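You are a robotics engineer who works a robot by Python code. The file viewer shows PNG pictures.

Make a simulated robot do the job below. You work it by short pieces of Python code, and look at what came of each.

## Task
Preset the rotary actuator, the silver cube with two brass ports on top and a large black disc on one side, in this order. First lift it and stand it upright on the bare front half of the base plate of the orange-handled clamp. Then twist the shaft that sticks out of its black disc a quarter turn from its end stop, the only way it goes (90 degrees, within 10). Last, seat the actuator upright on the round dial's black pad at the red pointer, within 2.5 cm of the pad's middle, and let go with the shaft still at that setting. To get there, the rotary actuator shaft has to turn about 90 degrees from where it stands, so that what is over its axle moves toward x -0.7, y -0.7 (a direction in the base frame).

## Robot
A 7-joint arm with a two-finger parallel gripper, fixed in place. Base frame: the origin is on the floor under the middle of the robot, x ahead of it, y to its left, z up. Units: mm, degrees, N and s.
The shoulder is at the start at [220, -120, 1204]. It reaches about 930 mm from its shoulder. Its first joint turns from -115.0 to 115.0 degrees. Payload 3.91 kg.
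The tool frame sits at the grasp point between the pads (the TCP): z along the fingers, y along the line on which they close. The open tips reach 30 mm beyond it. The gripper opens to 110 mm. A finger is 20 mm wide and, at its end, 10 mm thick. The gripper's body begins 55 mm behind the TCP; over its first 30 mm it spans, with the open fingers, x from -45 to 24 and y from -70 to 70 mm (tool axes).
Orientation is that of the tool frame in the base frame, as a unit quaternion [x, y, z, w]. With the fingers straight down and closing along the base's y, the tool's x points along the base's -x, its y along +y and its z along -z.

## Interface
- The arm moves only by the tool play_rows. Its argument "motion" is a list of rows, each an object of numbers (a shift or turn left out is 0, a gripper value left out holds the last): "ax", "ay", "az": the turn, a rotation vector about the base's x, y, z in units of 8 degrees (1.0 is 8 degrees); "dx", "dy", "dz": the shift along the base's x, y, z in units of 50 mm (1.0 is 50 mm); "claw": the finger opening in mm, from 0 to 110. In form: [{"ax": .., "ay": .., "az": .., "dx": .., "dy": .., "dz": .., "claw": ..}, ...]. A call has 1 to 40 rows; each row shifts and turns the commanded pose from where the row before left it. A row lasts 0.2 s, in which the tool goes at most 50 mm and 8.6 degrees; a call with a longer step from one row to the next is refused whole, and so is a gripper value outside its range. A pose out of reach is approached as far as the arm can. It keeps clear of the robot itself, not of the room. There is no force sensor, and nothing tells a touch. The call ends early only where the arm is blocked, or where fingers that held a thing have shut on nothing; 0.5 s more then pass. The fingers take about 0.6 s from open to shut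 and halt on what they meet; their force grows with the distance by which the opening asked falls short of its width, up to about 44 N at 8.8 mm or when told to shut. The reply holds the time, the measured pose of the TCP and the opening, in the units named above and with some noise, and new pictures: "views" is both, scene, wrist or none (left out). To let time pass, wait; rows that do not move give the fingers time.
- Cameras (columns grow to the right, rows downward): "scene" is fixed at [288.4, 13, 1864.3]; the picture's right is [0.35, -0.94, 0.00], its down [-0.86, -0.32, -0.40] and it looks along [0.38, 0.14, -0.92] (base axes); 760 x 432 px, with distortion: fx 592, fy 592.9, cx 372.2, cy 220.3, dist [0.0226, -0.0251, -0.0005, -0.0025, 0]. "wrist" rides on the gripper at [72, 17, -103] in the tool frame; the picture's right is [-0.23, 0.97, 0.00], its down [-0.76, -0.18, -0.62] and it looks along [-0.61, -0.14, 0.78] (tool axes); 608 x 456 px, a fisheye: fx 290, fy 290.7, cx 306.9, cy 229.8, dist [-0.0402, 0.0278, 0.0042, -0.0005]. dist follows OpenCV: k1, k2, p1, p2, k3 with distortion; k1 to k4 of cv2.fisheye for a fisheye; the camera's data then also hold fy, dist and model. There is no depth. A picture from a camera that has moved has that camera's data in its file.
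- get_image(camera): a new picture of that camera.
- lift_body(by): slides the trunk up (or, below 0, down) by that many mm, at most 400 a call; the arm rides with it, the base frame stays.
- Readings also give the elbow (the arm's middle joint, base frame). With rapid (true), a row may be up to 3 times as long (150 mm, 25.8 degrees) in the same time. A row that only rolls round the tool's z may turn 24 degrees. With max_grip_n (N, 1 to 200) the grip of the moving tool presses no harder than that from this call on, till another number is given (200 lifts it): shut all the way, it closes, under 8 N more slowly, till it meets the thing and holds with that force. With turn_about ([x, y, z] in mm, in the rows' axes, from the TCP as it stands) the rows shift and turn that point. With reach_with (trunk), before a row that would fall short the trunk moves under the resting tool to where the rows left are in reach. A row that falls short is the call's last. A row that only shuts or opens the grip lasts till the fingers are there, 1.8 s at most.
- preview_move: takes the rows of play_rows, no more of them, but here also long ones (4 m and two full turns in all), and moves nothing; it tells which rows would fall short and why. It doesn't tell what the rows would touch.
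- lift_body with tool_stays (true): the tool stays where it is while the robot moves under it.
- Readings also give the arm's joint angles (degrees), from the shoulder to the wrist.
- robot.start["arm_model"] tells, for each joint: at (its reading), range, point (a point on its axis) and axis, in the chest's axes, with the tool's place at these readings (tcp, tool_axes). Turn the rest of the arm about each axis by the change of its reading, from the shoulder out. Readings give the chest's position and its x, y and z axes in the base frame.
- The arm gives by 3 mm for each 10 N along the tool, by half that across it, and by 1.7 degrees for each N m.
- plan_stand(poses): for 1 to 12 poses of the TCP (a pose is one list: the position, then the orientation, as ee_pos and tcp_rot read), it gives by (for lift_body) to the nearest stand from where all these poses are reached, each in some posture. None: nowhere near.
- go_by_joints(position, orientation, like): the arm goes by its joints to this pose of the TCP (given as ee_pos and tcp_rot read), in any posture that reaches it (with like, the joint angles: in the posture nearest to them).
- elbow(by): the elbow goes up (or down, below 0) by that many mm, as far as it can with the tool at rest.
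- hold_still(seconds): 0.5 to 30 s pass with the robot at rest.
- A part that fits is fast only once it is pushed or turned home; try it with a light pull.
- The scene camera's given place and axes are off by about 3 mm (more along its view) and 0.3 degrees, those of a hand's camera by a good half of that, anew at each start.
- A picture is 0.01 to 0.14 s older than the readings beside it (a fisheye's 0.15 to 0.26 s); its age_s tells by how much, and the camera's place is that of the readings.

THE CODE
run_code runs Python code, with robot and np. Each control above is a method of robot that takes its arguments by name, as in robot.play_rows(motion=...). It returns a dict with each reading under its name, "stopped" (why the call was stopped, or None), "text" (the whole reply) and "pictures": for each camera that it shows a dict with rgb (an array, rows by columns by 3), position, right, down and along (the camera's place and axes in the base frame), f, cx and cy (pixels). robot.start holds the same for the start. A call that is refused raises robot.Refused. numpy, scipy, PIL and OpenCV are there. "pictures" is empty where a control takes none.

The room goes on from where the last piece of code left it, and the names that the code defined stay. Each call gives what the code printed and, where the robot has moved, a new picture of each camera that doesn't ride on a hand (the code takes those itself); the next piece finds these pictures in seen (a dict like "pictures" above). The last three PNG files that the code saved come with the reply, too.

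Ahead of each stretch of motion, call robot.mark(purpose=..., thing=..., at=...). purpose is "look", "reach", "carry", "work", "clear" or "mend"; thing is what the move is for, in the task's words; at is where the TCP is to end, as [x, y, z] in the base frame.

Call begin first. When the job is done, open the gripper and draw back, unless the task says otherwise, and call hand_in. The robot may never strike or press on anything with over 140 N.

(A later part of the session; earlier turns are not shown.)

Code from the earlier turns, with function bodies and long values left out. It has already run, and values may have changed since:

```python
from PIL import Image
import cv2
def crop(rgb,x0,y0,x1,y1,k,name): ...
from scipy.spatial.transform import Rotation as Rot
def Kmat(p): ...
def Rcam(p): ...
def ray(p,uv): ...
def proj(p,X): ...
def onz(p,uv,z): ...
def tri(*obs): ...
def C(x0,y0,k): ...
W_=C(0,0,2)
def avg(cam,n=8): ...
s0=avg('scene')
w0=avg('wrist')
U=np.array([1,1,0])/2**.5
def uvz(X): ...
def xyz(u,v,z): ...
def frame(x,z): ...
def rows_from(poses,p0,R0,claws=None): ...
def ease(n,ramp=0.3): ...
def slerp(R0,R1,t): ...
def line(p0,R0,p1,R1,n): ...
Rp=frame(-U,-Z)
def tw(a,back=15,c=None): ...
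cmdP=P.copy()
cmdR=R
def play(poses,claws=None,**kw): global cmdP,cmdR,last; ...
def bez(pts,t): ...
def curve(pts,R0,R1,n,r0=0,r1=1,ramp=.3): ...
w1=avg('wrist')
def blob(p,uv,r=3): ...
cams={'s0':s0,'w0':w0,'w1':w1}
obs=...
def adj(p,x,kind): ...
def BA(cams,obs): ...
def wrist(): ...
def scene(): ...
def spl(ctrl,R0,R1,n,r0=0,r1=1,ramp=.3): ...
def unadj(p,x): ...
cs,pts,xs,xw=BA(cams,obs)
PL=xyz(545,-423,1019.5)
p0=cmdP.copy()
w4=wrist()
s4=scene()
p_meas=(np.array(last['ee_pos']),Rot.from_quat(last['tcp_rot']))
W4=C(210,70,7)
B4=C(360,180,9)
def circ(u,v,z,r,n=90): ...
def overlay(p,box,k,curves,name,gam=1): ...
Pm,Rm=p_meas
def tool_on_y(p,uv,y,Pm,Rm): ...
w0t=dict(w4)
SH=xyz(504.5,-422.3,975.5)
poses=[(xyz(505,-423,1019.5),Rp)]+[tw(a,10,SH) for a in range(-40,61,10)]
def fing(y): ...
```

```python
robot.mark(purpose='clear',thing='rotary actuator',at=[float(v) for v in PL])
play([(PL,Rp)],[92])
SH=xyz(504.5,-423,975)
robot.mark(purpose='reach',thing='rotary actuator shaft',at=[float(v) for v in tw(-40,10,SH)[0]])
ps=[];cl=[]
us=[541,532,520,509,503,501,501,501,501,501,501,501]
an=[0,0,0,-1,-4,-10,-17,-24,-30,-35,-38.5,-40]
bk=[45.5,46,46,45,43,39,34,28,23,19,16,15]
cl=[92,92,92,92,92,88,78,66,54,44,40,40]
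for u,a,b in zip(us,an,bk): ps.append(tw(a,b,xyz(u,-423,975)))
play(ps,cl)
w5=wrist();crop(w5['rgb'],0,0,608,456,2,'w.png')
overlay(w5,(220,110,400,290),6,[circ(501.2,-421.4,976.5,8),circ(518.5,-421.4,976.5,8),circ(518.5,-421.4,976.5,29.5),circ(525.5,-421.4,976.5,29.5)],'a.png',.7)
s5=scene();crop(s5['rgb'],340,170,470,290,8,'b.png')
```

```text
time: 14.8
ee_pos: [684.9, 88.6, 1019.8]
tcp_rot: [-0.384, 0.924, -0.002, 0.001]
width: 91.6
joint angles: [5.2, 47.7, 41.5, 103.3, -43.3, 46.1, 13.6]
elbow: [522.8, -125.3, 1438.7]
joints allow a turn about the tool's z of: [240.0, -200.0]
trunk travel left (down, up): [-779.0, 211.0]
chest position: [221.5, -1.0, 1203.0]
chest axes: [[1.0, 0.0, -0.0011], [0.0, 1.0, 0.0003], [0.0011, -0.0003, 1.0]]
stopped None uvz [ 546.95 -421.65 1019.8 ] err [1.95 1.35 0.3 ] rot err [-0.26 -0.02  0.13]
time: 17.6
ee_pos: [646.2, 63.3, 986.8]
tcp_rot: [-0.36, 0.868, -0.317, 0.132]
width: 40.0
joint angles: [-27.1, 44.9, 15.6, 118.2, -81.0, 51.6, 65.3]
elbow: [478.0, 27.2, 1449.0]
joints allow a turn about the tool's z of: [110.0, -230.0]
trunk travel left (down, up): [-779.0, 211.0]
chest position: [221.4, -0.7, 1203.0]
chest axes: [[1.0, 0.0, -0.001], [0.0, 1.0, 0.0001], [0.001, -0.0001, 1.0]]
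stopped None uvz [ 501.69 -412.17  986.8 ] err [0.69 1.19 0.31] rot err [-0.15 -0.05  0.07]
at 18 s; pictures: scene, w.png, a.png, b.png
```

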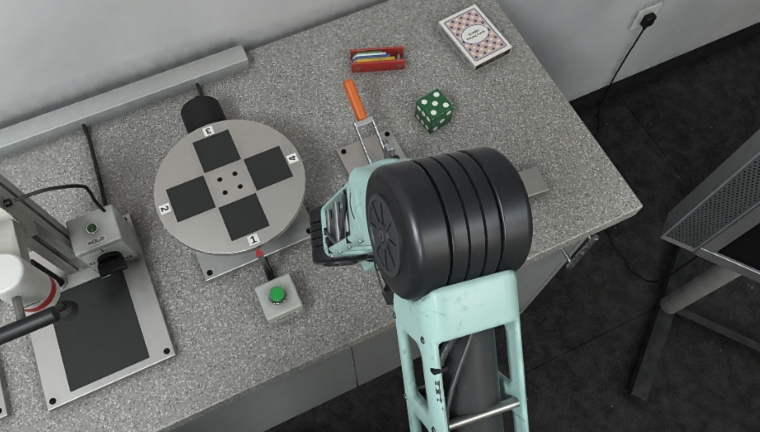

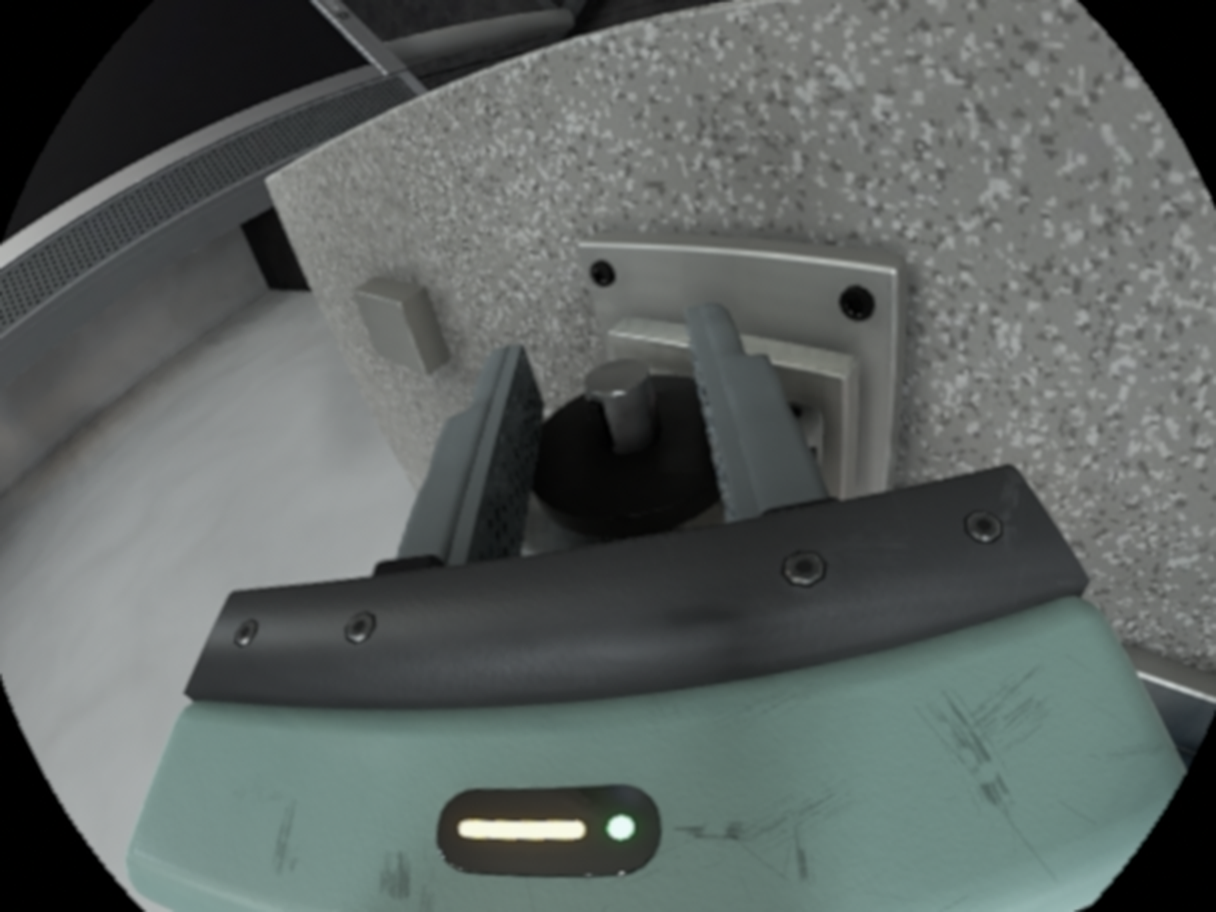

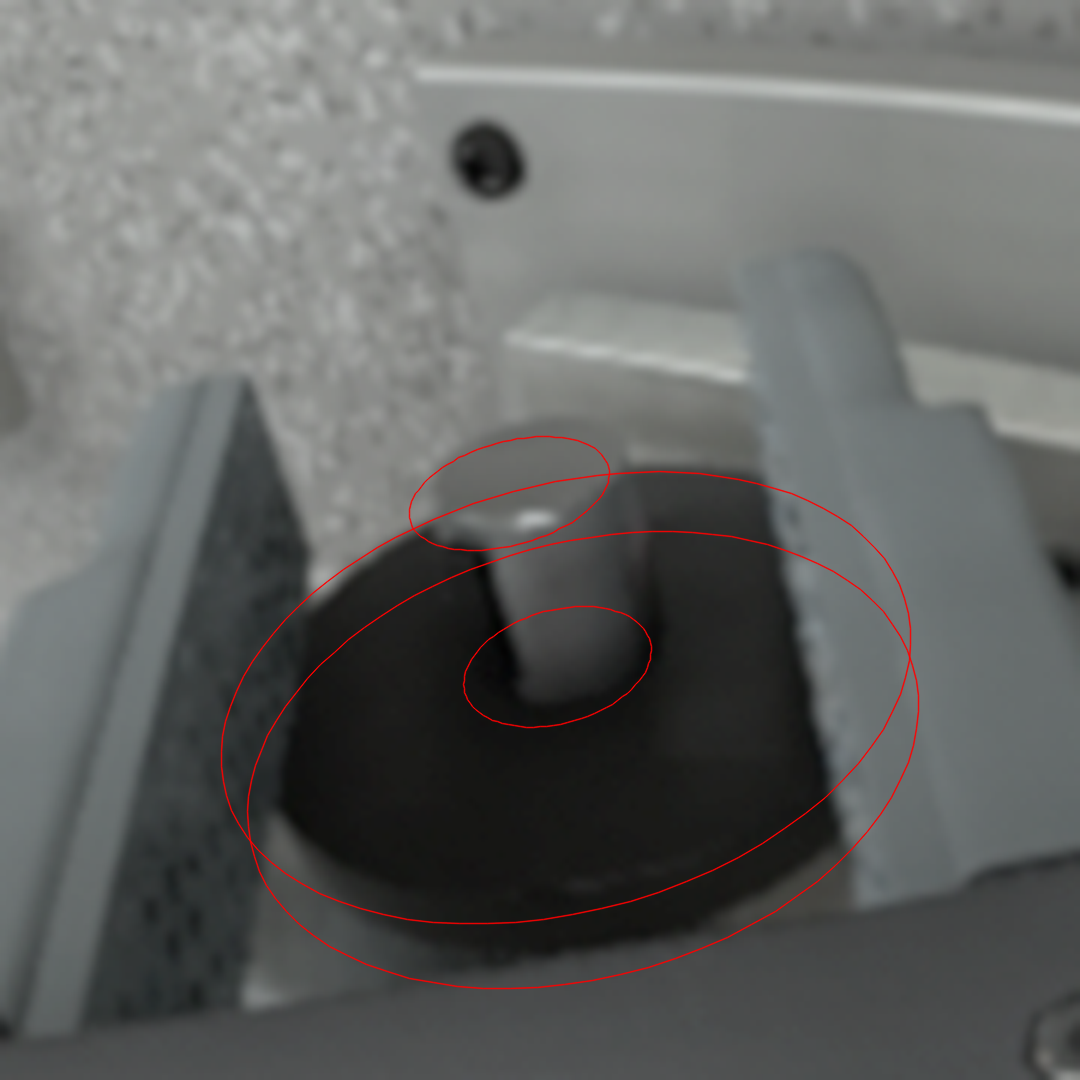

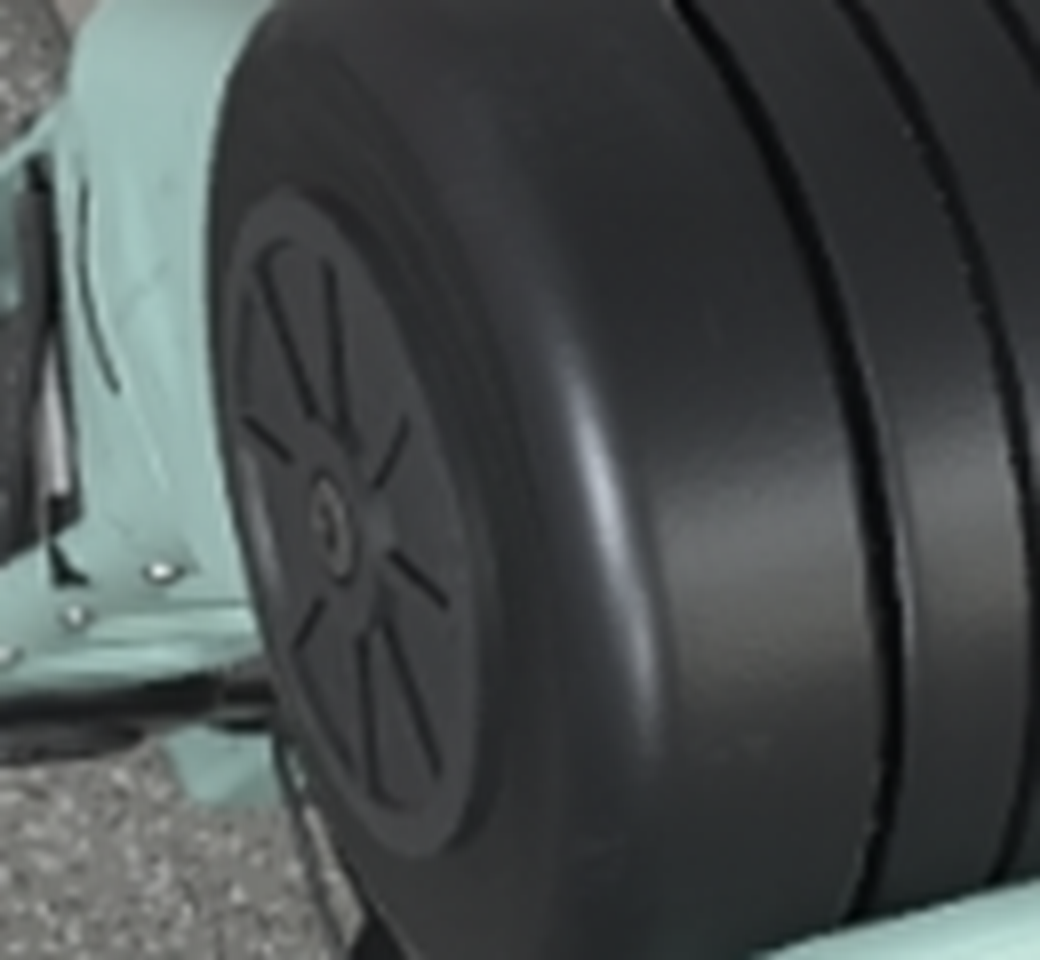

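```python
W5=C(220,110,6)
cams['w4']=unadj(w4,xw);cams['w5']=unadj(w5,xw);cams['s4']=unadj(s4,xs)
m5=(np.array(last['ee_pos']),Rot.from_quat(last['tcp_rot']))
obs['cFL']['w5']=blob(w5,W_(857,303),11);obs['cFR']['w5']=blob(w5,W_(602,273),8)
obs['cFR']['w4']=blob(w4,W4(113,145),8);obs['cFL']['w4']=blob(w4,tuple(proj(w4,pts['cFL'])[0]),9)
obs['end']={'w4':W4(531,122),'w5':W5(519,476),'s4':B4(578,551)}
obs['fL2']={'w4':W4(1032,119),'w5':W_(847,376),'s4':B4(335,657)}
obs['fR2']={'w4':W4(190,305),'w5':W5(505,337)}
cs,pts,xs,xw=BA(cams,obs)
print('shaft end in tool',m5[1].inv().apply(pts['end']-m5[0]))
print('by ray at y=0',tool_on_y(cs['w5'],W5(519,476),0,*m5))
Pm,Rm=m5
e=uvz(pts['end'])
overlay(cs['w5'],(220,110,400,290),6,[circ(*e,8),circ(e[0]+17,e[1],e[2],8),circ(e[0]+17,e[1],e[2],29.5),circ(e[0]+24,e[1],e[2],29.5),fing(20),fing(-20)],'a.png',.6)
Pm,Rm=p_meas
overlay(cs['w4'],(200,70,410,280),5,[circ(*e,8),circ(e[0]+17,e[1],e[2],8),circ(e[0]+17,e[1],e[2],29.5),circ(e[0]+24,e[1],e[2],29.5),fing(36),fing(-36)],'b.png',.6)
```

```text
cost 45.05166326180749 106 scene [ 2.86 -0.54 -1.07  0.24 -0.13  0.28] wrist [ 1.02  2.38  2.   -0.11  0.06  0.13] [0.67 0.77 0.91 0.1  0.09 0.09]
cFL [ 499.99 -379.85  924.02] [0.58 0.6  0.83]
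cFR [ 500.02 -468.18  924.63] [0.62 0.6  0.9 ]
cBL [ 739.02 -379.79  924.33] [0.73 0.53 1.3 ]
dFR [ 621.18 -262.22  924.24] [0.55 0.81 1.27]
dFL [621.05 -83.3  923.88] [0.77 1.29 2.19]
btn [ 524.11 -172.51  966.38] [0.67 0.64 0.96]
l4 [ 709.66 -280.34 1019.69] [0.58 0.46 1.12]
l3 [ 817.43 -173.26 1019.  ] [0.84 0.71 1.4 ]
port1 [ 628.27 -181.03 1116.99] [0.58 0.5  1.03]
port2 [ 660.44 -180.67 1118.23] [0.61 0.52 1.23]
p4a [ 740.75 -269.11 1019.75] [0.63 0.48 1.17]
p4b [ 679.25 -268.97 1019.48] [0.54 0.47 1.09]
p4c [ 740.79 -207.71 1019.71] [0.61 0.49 1.2 ]
p3a [ 806.29 -203.52 1019.7 ] [0.78 0.6  1.3 ]
p3b [ 744.36 -203.78 1019.71] [0.62 0.5  1.21]
p3c [ 744.29 -142.25 1019.47] [0.82 0.65 1.87]
p3d [ 808.2  -142.6  1017.21] [1.21 0.93 2.13]
p2a [ 740.33 -138.57 1020.45] [0.8  0.66 1.87]
p2b [ 679.24  -77.01 1019.49] [0.7  0.73 1.69]
tFR [ 609.96 -201.43 1112.02] [0.7  0.69 1.23]
tBR [ 679.96 -202.18 1110.89] [0.79 0.64 1.39]
tFL [ 609.79 -150.24 1112.12] [0.75 0.76 1.68]
tBL [ 678.98 -149.63 1111.24] [0.89 0.68 2.23]
fFL [ 603.57 -139.35 1032.19] [0.78 0.76 1.55]
key [ 644.52 -131.7  1082.61] [0.77 0.72 2.14]
boss [ 604.24 -174.84 1072.48] [0.71 0.94 1.48]
h1 [ 722.27 -160.05 1020.22] [0.71 0.55 1.6 ]
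h2 [ 722.38 -185.58 1019.85] [0.7  0.51 1.46]
h3 [ 696.43 -160.01 1020.68] [0.63 0.53 1.48]
end [ 501.79 -421.25  975.44] [0.61 0.61 0.81]
fL2 [ 517.97 -380.16  931.63] [0.77 0.67 1.26]
fR2 [ 517.09 -462.75  934.47] [0.98 0.69 1.33]
shaft end in tool [-0.08  0.38 14.54]
by ray at y=0 [-1.83  0.   17.49]
at 18 s; pictures: a.png, b.png
```

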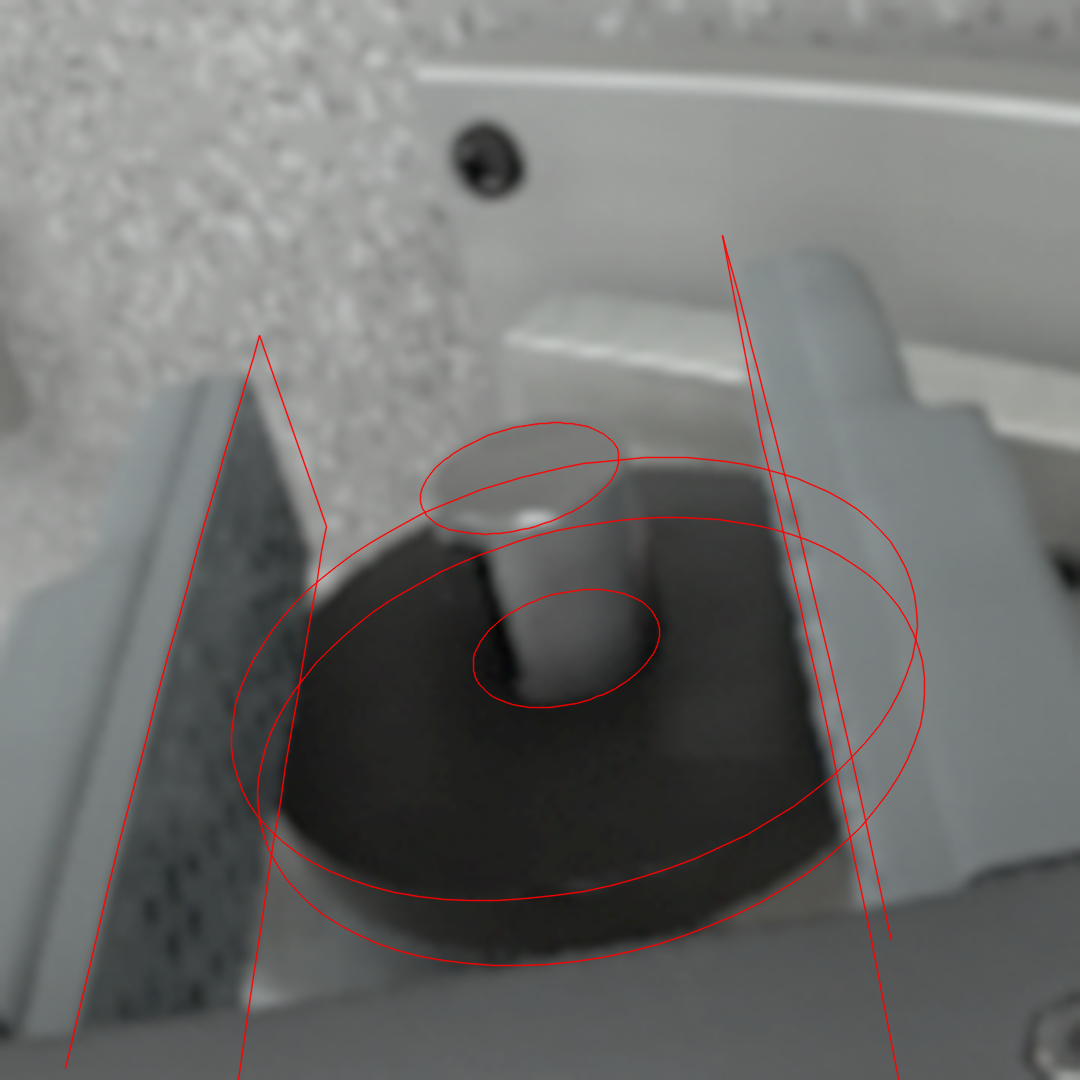

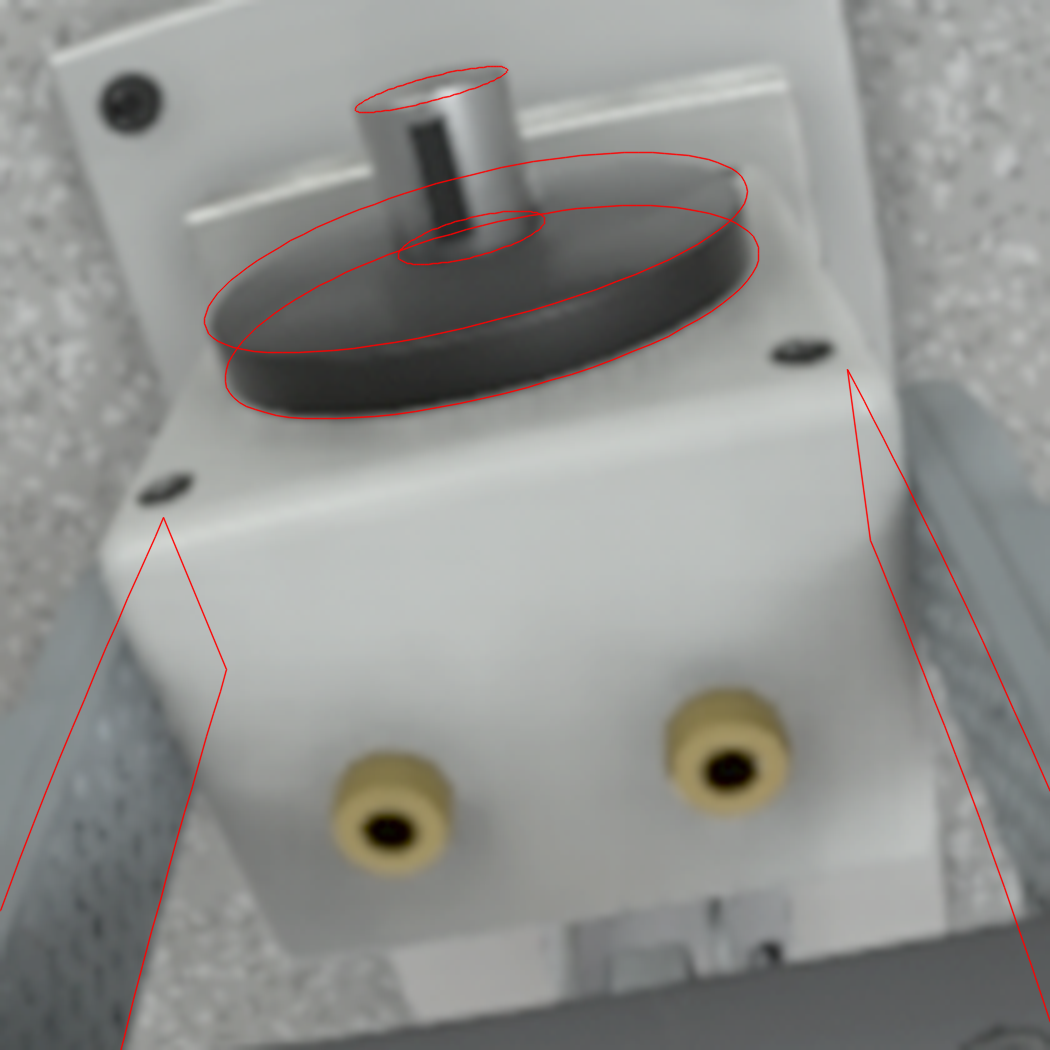

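```python
SH=xyz(504.8,-422.8,975.2)
pg,rg=tw(-40,10,SH)
robot.mark(purpose='reach',thing='rotary actuator shaft',at=[float(v) for v in pg])
play([((cmdP+pg)/2,rg),(pg,rg),(pg,rg)],[32,26,0])
w6=wrist();m6=(np.array(last['ee_pos']),Rot.from_quat(last['tcp_rot']))
def model():
    foot=np.array([pts['fL2']+(pts['fR2']-pts['fL2'])*t for t in np.linspace(0,1,20)])
    return [circ(*e,8),circ(e[0]+17,e[1],e[2],29.2),foot,np.array([pts['fL2']+U*t for t in np.linspace(0,60,20)]),np.array([pts['fR2']+U*t for t in np.linspace(0,60,20)])]
overlay(w6,(160,90,480,300),4,model(),'a.png',.7)
if 11<last['width']<20:
    robot.mark(purpose='work',thing='rotary actuator shaft',at=[float(v) for v in tw(50,10,SH)[0]])
    play([tw(a,10,SH) for a in (-38.5,-35,-30,-25,-20,-17)])
    w7=wrist();overlay(w7,(160,90,480,300),4,model(),'b.png',.7)
```

```text
time: 18.8
ee_pos: [650.2, 64.0, 983.5]
tcp_rot: [-0.359, 0.868, -0.316, 0.131]
width: 15.2
joint angles: [-26.9, 45.5, 15.4, 117.4, -81.1, 51.4, 64.9]
elbow: [480.1, 24.4, 1445.4]
joints allow a turn about the tool's z of: [110.0, -230.0]
trunk travel left (down, up): [-779.0, 211.0]
chest position: [221.4, -0.7, 1203.0]
chest axes: [[1.0, 0.0, -0.001], [0.0, 1.0, 0.0001], [0.001, -0.0001, 1.0]]
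stopped None uvz [ 505.02 -414.51  983.5 ] err [0.22 1.87 0.64] rot err [-0.02 -0.03 -0.05]
time: 20.4
ee_pos: [653.4, 61.7, 986.0]
tcp_rot: [-0.378, 0.914, -0.135, 0.056]
width: 15.1
joint angles: [-8.7, 43.0, 26.7, 115.5, -64.1, 38.4, 39.6]
elbow: [497.5, -60.9, 1461.5]
joints allow a turn about the tool's z of: [240.0, -220.0]
trunk travel left (down, up): [-779.0, 211.0]
chest position: [221.4, -0.9, 1203.3]
chest axes: [[1.0, 0.0001, -0.001], [-0.0001, 1.0, 0.0003], [0.001, -0.0003, 1.0]]
stopped None uvz [ 505.65 -418.4   986.  ] err [0.85 1.48 1.24] rot err [ 0.19 -0.02 -0.06]
at 20 s; pictures: scene, a.png, b.png
```

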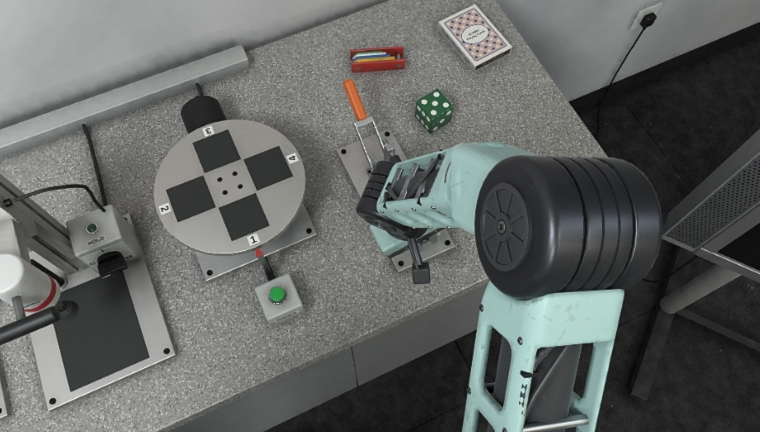

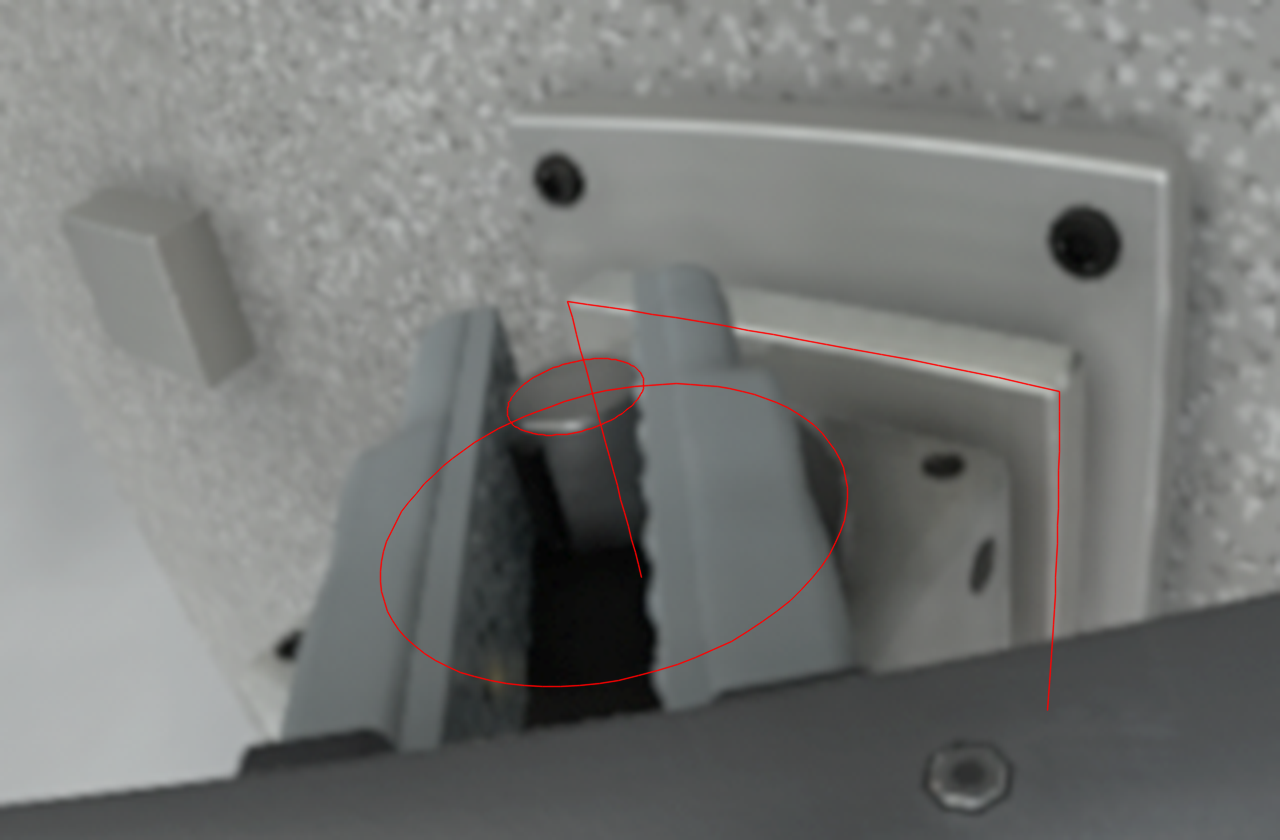

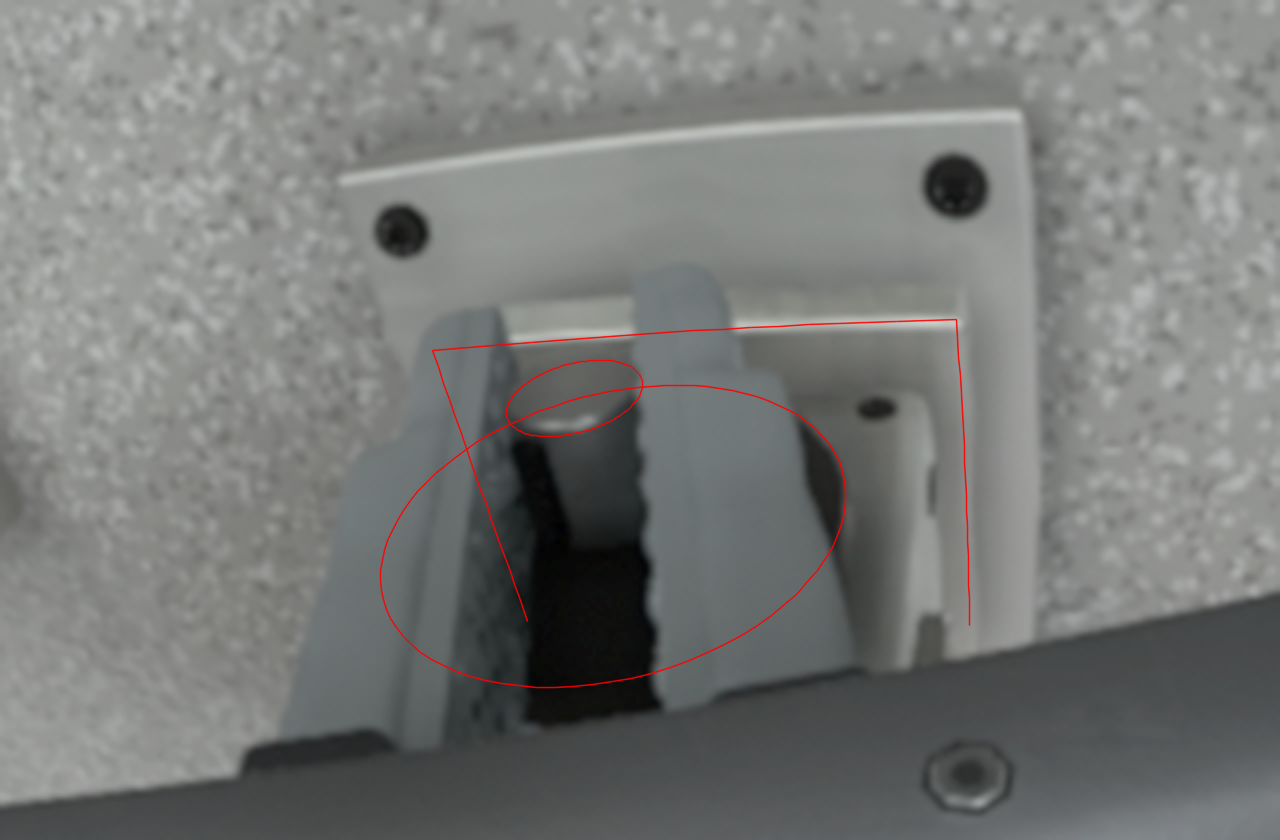

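```python
robot.mark(purpose='work',thing='rotary actuator shaft',at=[float(v) for v in tw(50,10,SH)[0]])
play([tw(-17+67*t,10,SH) for t in ease(15,.2)])
m8=(np.array(last['ee_pos']),Rot.from_quat(last['tcp_rot']))
print('hand turned',uvz(np.degrees((m8[1]*m6[1].inv()).as_rotvec())))
w8=wrist();overlay(w8,(130,90,450,300),4,model(),'b.png',.7)
def gcrop(p,box,k,gam=.6):
    rgb=(255*(p['rgb']/255.)**gam).astype(np.uint8)
    return np.array(Image.fromarray(rgb).crop(box).resize(((box[2]-box[0])*k,(box[3]-box[1])*k),Image.LANCZOS))
Image.fromarray(np.hstack([gcrop(p,(275,170,335,240),8) for p in (w6,w7,w8)])).save('a.png')
s8=scene();crop(s8['rgb'],360,170,490,290,8,'c.png')
```

```text
time: 23.9
ee_pos: [662.3, 52.4, 982.4]
tcp_rot: [-0.347, 0.838, 0.389, -0.161]
width: 15.1
joint angles: [30.0, 77.5, 61.0, 90.7, -20.3, 65.6, -17.7]
elbow: [564.0, -282.8, 1269.5]
joints allow a turn about the tool's z of: [240.0, -180.0]
trunk travel left (down, up): [-779.0, 211.0]
chest position: [221.7, -1.4, 1203.1]
chest axes: [[1.0, -0.0001, -0.0013], [0.0001, 1.0, 0.0006], [0.0013, -0.0006, 1.0]]
stopped None uvz [ 505.37 -431.26  982.4 ] err [ 0.57 -0.8   0.77] rot err [-0.2  -0.01 -0.02]
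hand turned [89.82 -0.03  0.06]
at 24 s; pictures: scene, b.png, a.png, c.png
```

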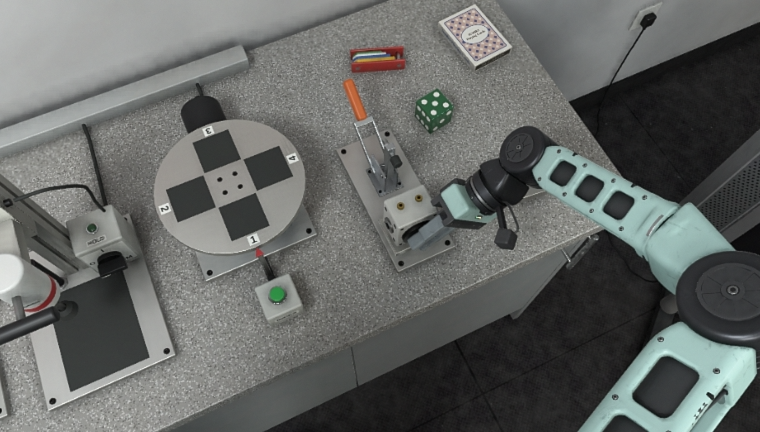

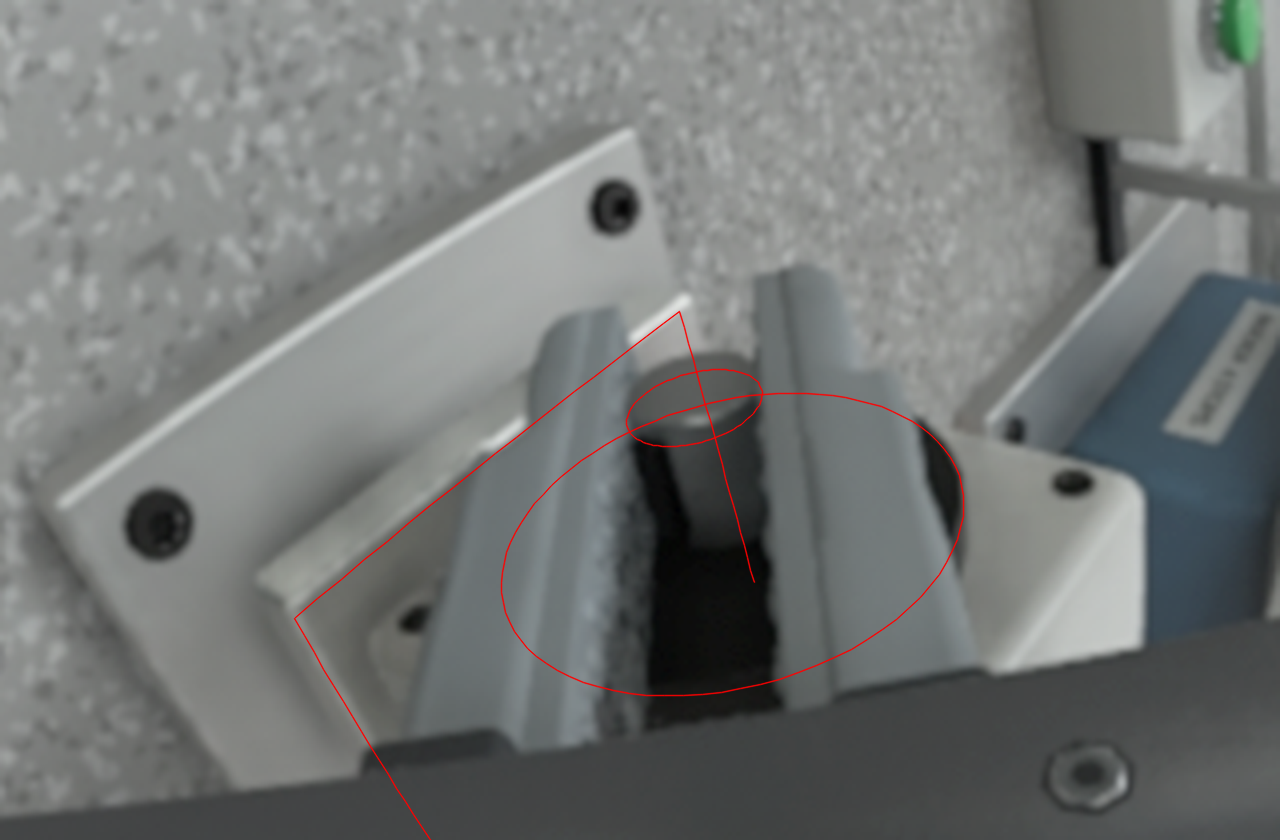

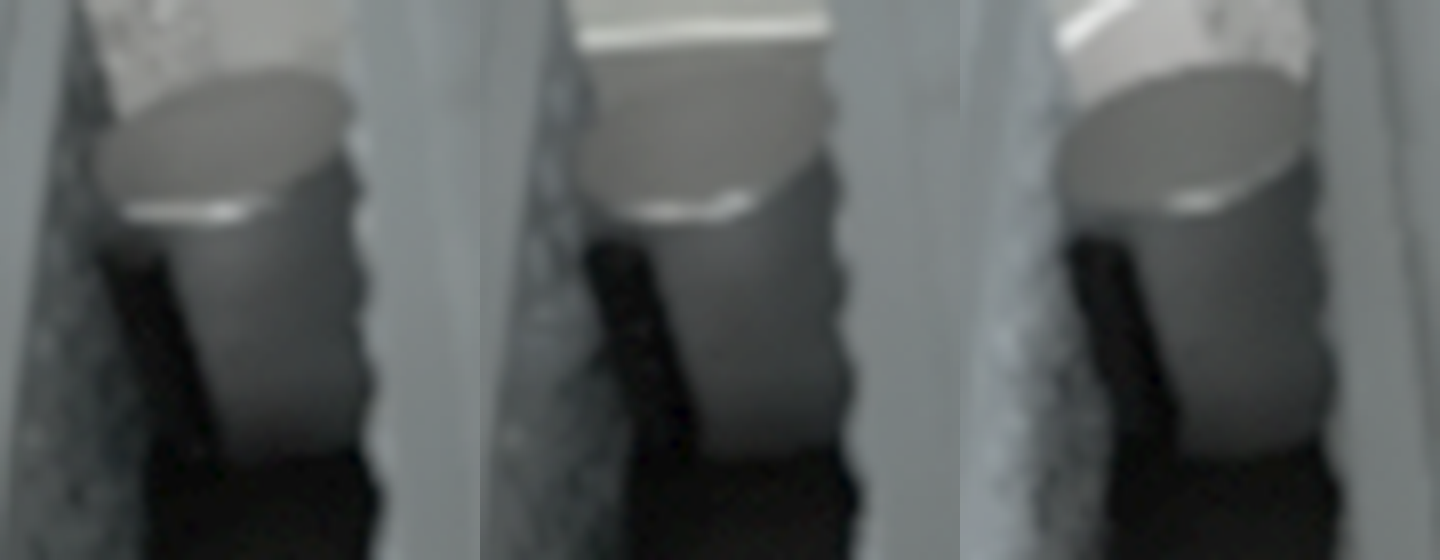

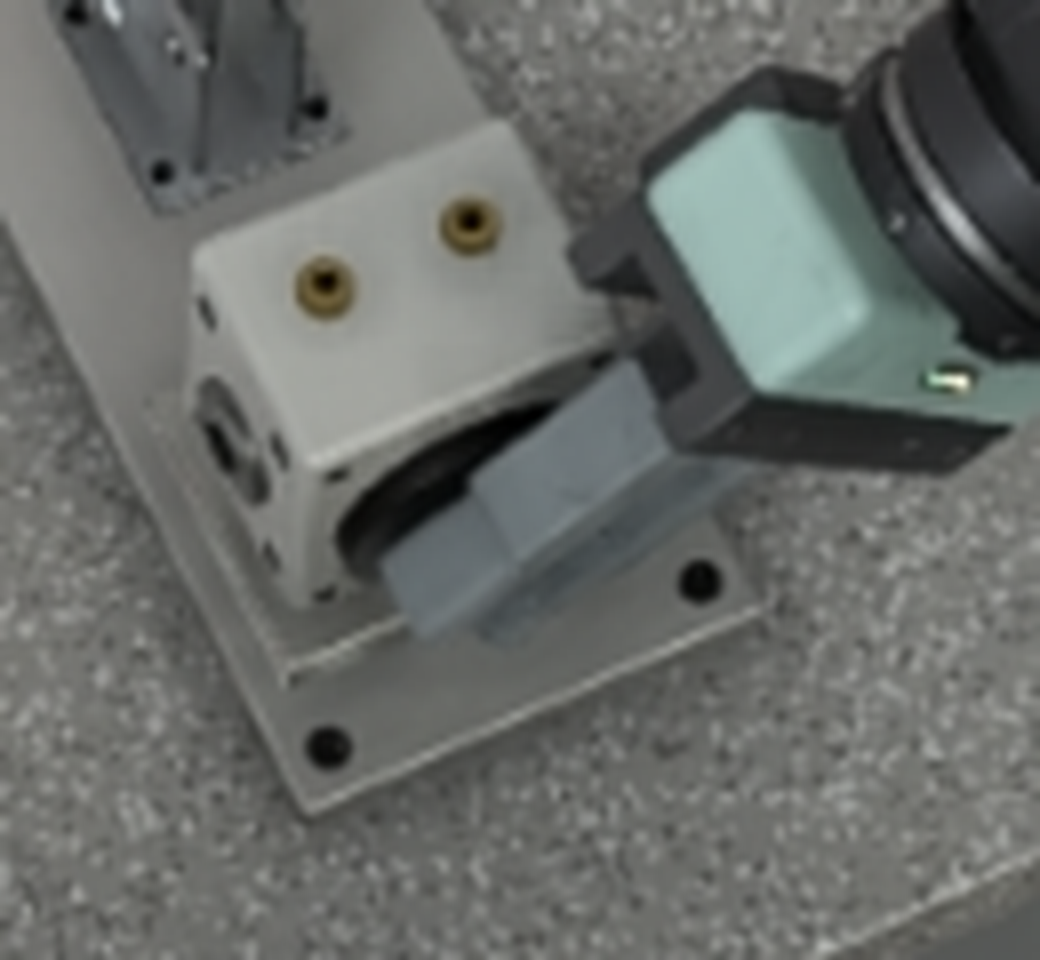

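```python
C8=C(360,170,8)
print('foot corner now',uvz(onz(s8,C8(284,674),932.5)),'before',uvz(onz(cs['s4'],B4(335,657),932.5)))
print('ports',uvz(onz(s8,C8(325,280),1021.5)),uvz(onz(s8,C8(471,218),1021.5)))
robot.mark(purpose='clear',thing='rotary actuator shaft',at=[float(v) for v in cmdP])
play([(cmdP,cmdR)],[34])
w9=wrist()
Image.fromarray(np.hstack([gcrop(p,(275,170,335,240),8) for p in (w8,w9)])).save('a.png')
G2=xyz(545,-423,1021.5)
robot.mark(purpose='reach',thing='rotary actuator',at=[float(v) for v in G2])
us=[503,501,500,500,500,500,500,500,500,500,501,503]
an=[49.5,47,43,37.5,31.5,25.5,19.5,13.5,8,4,1,0]
bk=[11,14,18,22,27,32,36,40,43,45,46,46.5]
cl=[34,34,40,48,58,68,78,86,92,92,92,92]
play([tw(a,b,xyz(u,-423,975)) for u,a,b in zip(us,an,bk)],cl)
w10=wrist();overlay(w10,(150,80,450,290),4,model(),'b.png',.7)
s10=scene();crop(s10['rgb'],360,170,490,290,8,'c.png')
```

```text
foot corner now [ 515.91 -377.05  932.5 ] before [ 516.71 -380.65  932.5 ]
ports [ 557.97 -403.34 1021.5 ] [ 557.9  -435.54 1021.5 ]
time: 24.7
ee_pos: [662.1, 52.5, 982.6]
tcp_rot: [-0.347, 0.838, 0.389, -0.161]
width: 34.4
joint angles: [30.0, 77.5, 61.0, 90.7, -20.3, 65.6, -17.7]
elbow: [564.0, -282.8, 1269.5]
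joints allow a turn about the tool's z of: [240.0, -180.0]
trunk travel left (down, up): [-779.0, 211.0]
chest position: [221.6, -1.3, 1203.1]
chest axes: [[1.0, 0.0, -0.0012], [0.0, 1.0, 0.0006], [0.0012, -0.0006, 1.0]]
stopped None uvz [ 505.3  -431.05  982.6 ] err [ 0.5  -0.59  0.97] rot err [-0.2  -0.01 -0.02]
time: 27.5
ee_pos: [654.2, 57.0, 1022.4]
tcp_rot: [-0.382, 0.924, -0.001, 0.002]
width: 91.6
joint angles: [10.3, 44.1, 43.5, 111.8, -45.5, 42.6, 15.8]
elbow: [504.7, -145.7, 1457.0]
joints allow a turn about the tool's z of: [250.0, -210.0]
trunk travel left (down, up): [-779.0, 211.0]
chest position: [221.4, -1.0, 1202.8]
chest axes: [[1.0, -0.0001, -0.001], [0.0001, 1.0, 0.0003], [0.001, -0.0003, 1.0]]
stopped None uvz [ 502.89 -422.28 1022.4 ] err [-0.11  0.72  0.9 ] rot err [-0.19 -0.17 -0.08]
at 27 s; pictures: scene, a.png, b.png, c.png
```

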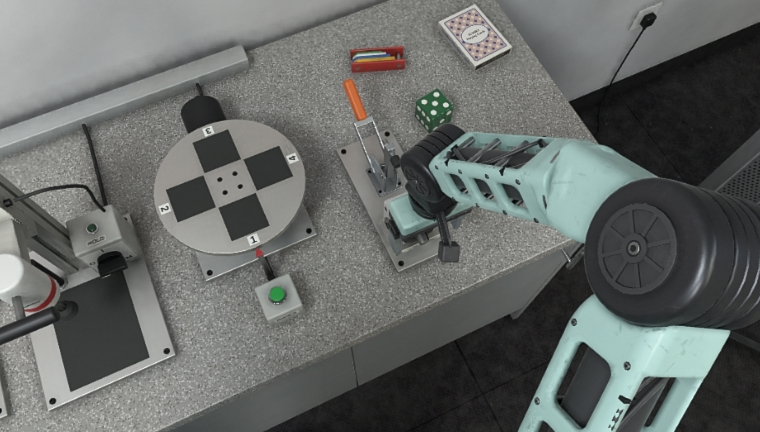

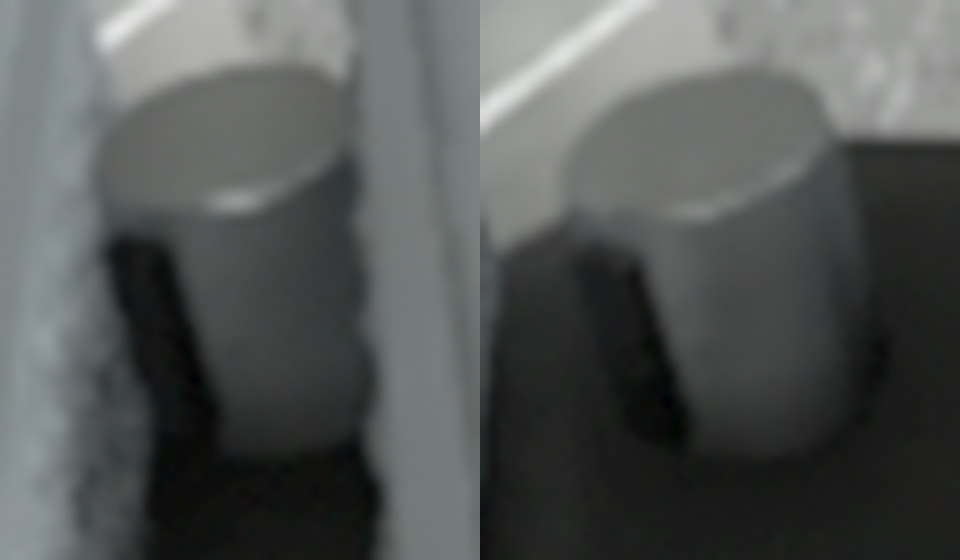

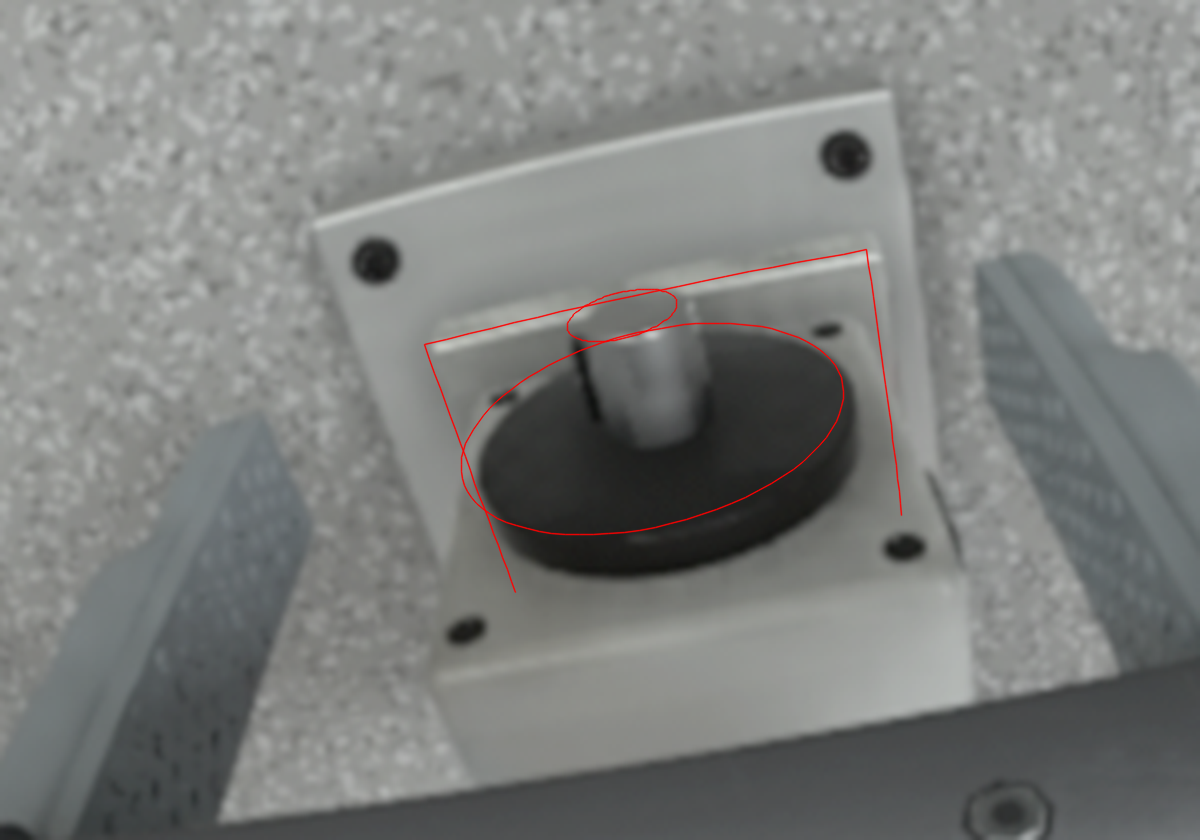

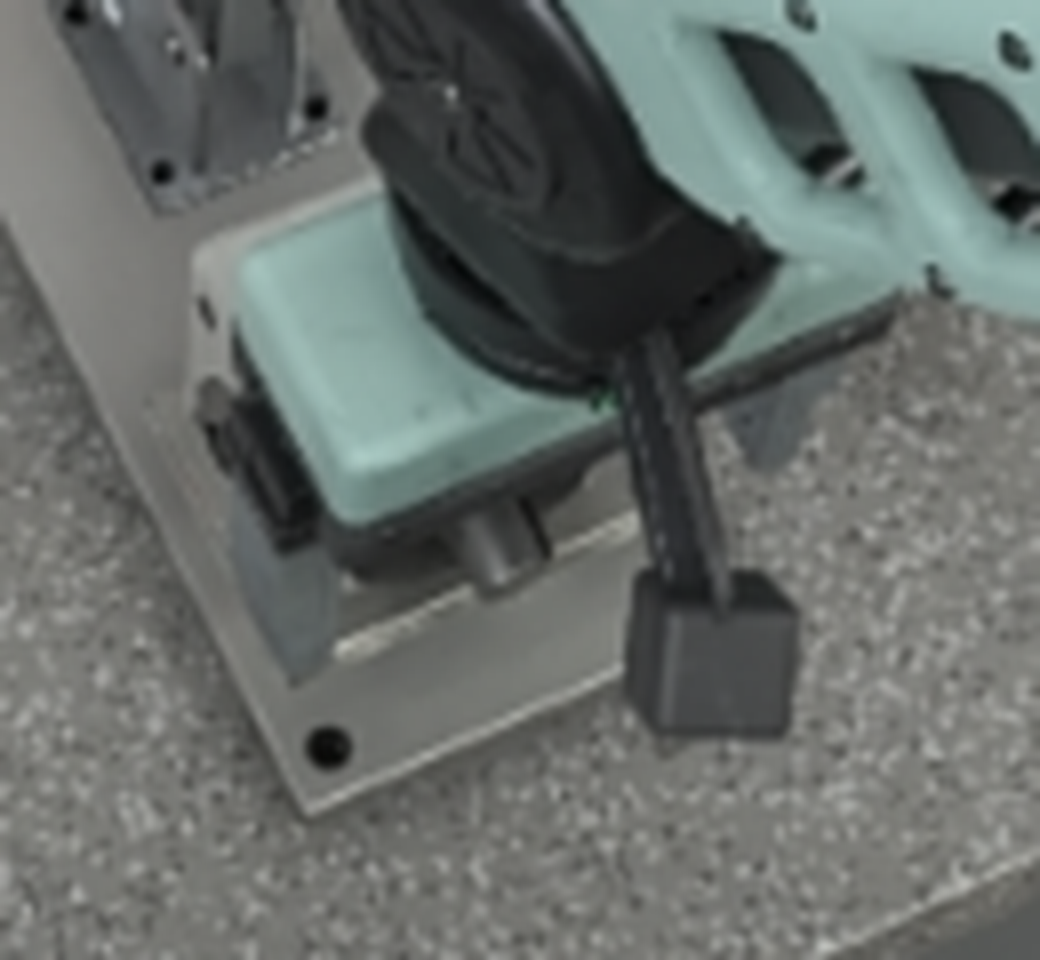

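```python
D=C(150,80,4)
w4n=cs['w4']
hs4=[uvz(onz(w4n,blob(w4n,W4(*a),8),1006.5)) for a in [(162,686),(1053,492)]]
hs10=[uvz(onz(w10,blob(w10,D(*a),7),1006.5)) for a in [(465,630),(904,547)]]
print(hs4,hs10)
def on_u(p,uv,u):
    o,d=ray(p,uv);return uvz(o+d*(u-o@U)/(d@U))
hs=[on_u(w10,blob(w10,D(*a),r),526.5) for a,r in [((465,630),7),((904,547),7),((827,330),4),((503,398),3)]]
print(hs,np.mean(hs,0))
def keybox(u0,v,z,ang,h=8.6,wd=2.0):
    a=np.radians(ang);r=np.array([-np.sin(a),np.cos(a)]);t=np.array([np.cos(a),np.sin(a)])
    out=[]
    for hh in (h,):
        out.append(np.array([xyz(u0+du,*(np.array([v,z])+r*hh+t*s_)) for du,s_ in [(2,-wd),(2,wd),(15,wd),(15,-wd),(2,-wd)]]))
    return out
Image.fromarray(np.hstack([gcrop(w10,(280,140,340,200),10),gcrop(w9,(278,172,338,232),10),gcrop(w5,(280,172,340,232),10)])).save('a.png')
Image.fromarray(np.hstack([gcrop(s10,(408,222,438,252),20),gcrop(s4,(408,222,438,252),20),gcrop(s0,(195,198,225,228),20)])).save('b.png')
# profile across the shaft, in mm from its axis
import matplotlib; matplotlib.use('Agg')
```

```text
[array([ 526.11, -451.66, 1006.5 ]), array([ 526.68, -392.14, 1006.5 ])] [array([ 528.43, -449.3 , 1006.5 ]), array([ 527.97, -389.5 , 1006.5 ])]
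[array([ 526.5 , -448.36, 1008.96]), array([ 526.5 , -389.73, 1008.38]), array([ 526.5 , -390.86,  944.2 ]), array([ 526.5 , -448.33,  945.66])] [ 526.5  -419.32  976.8 ]
Traceback (most recent call last):
  File "code19", line 20, in <module>
    import matplotlib; matplotlib.use('Agg')
    ^^^^^^^^^^^^^^^^^
ModuleNotFoundError: No module named 'matplotlib'
at 27 s; pictures: a.png, b.png
```

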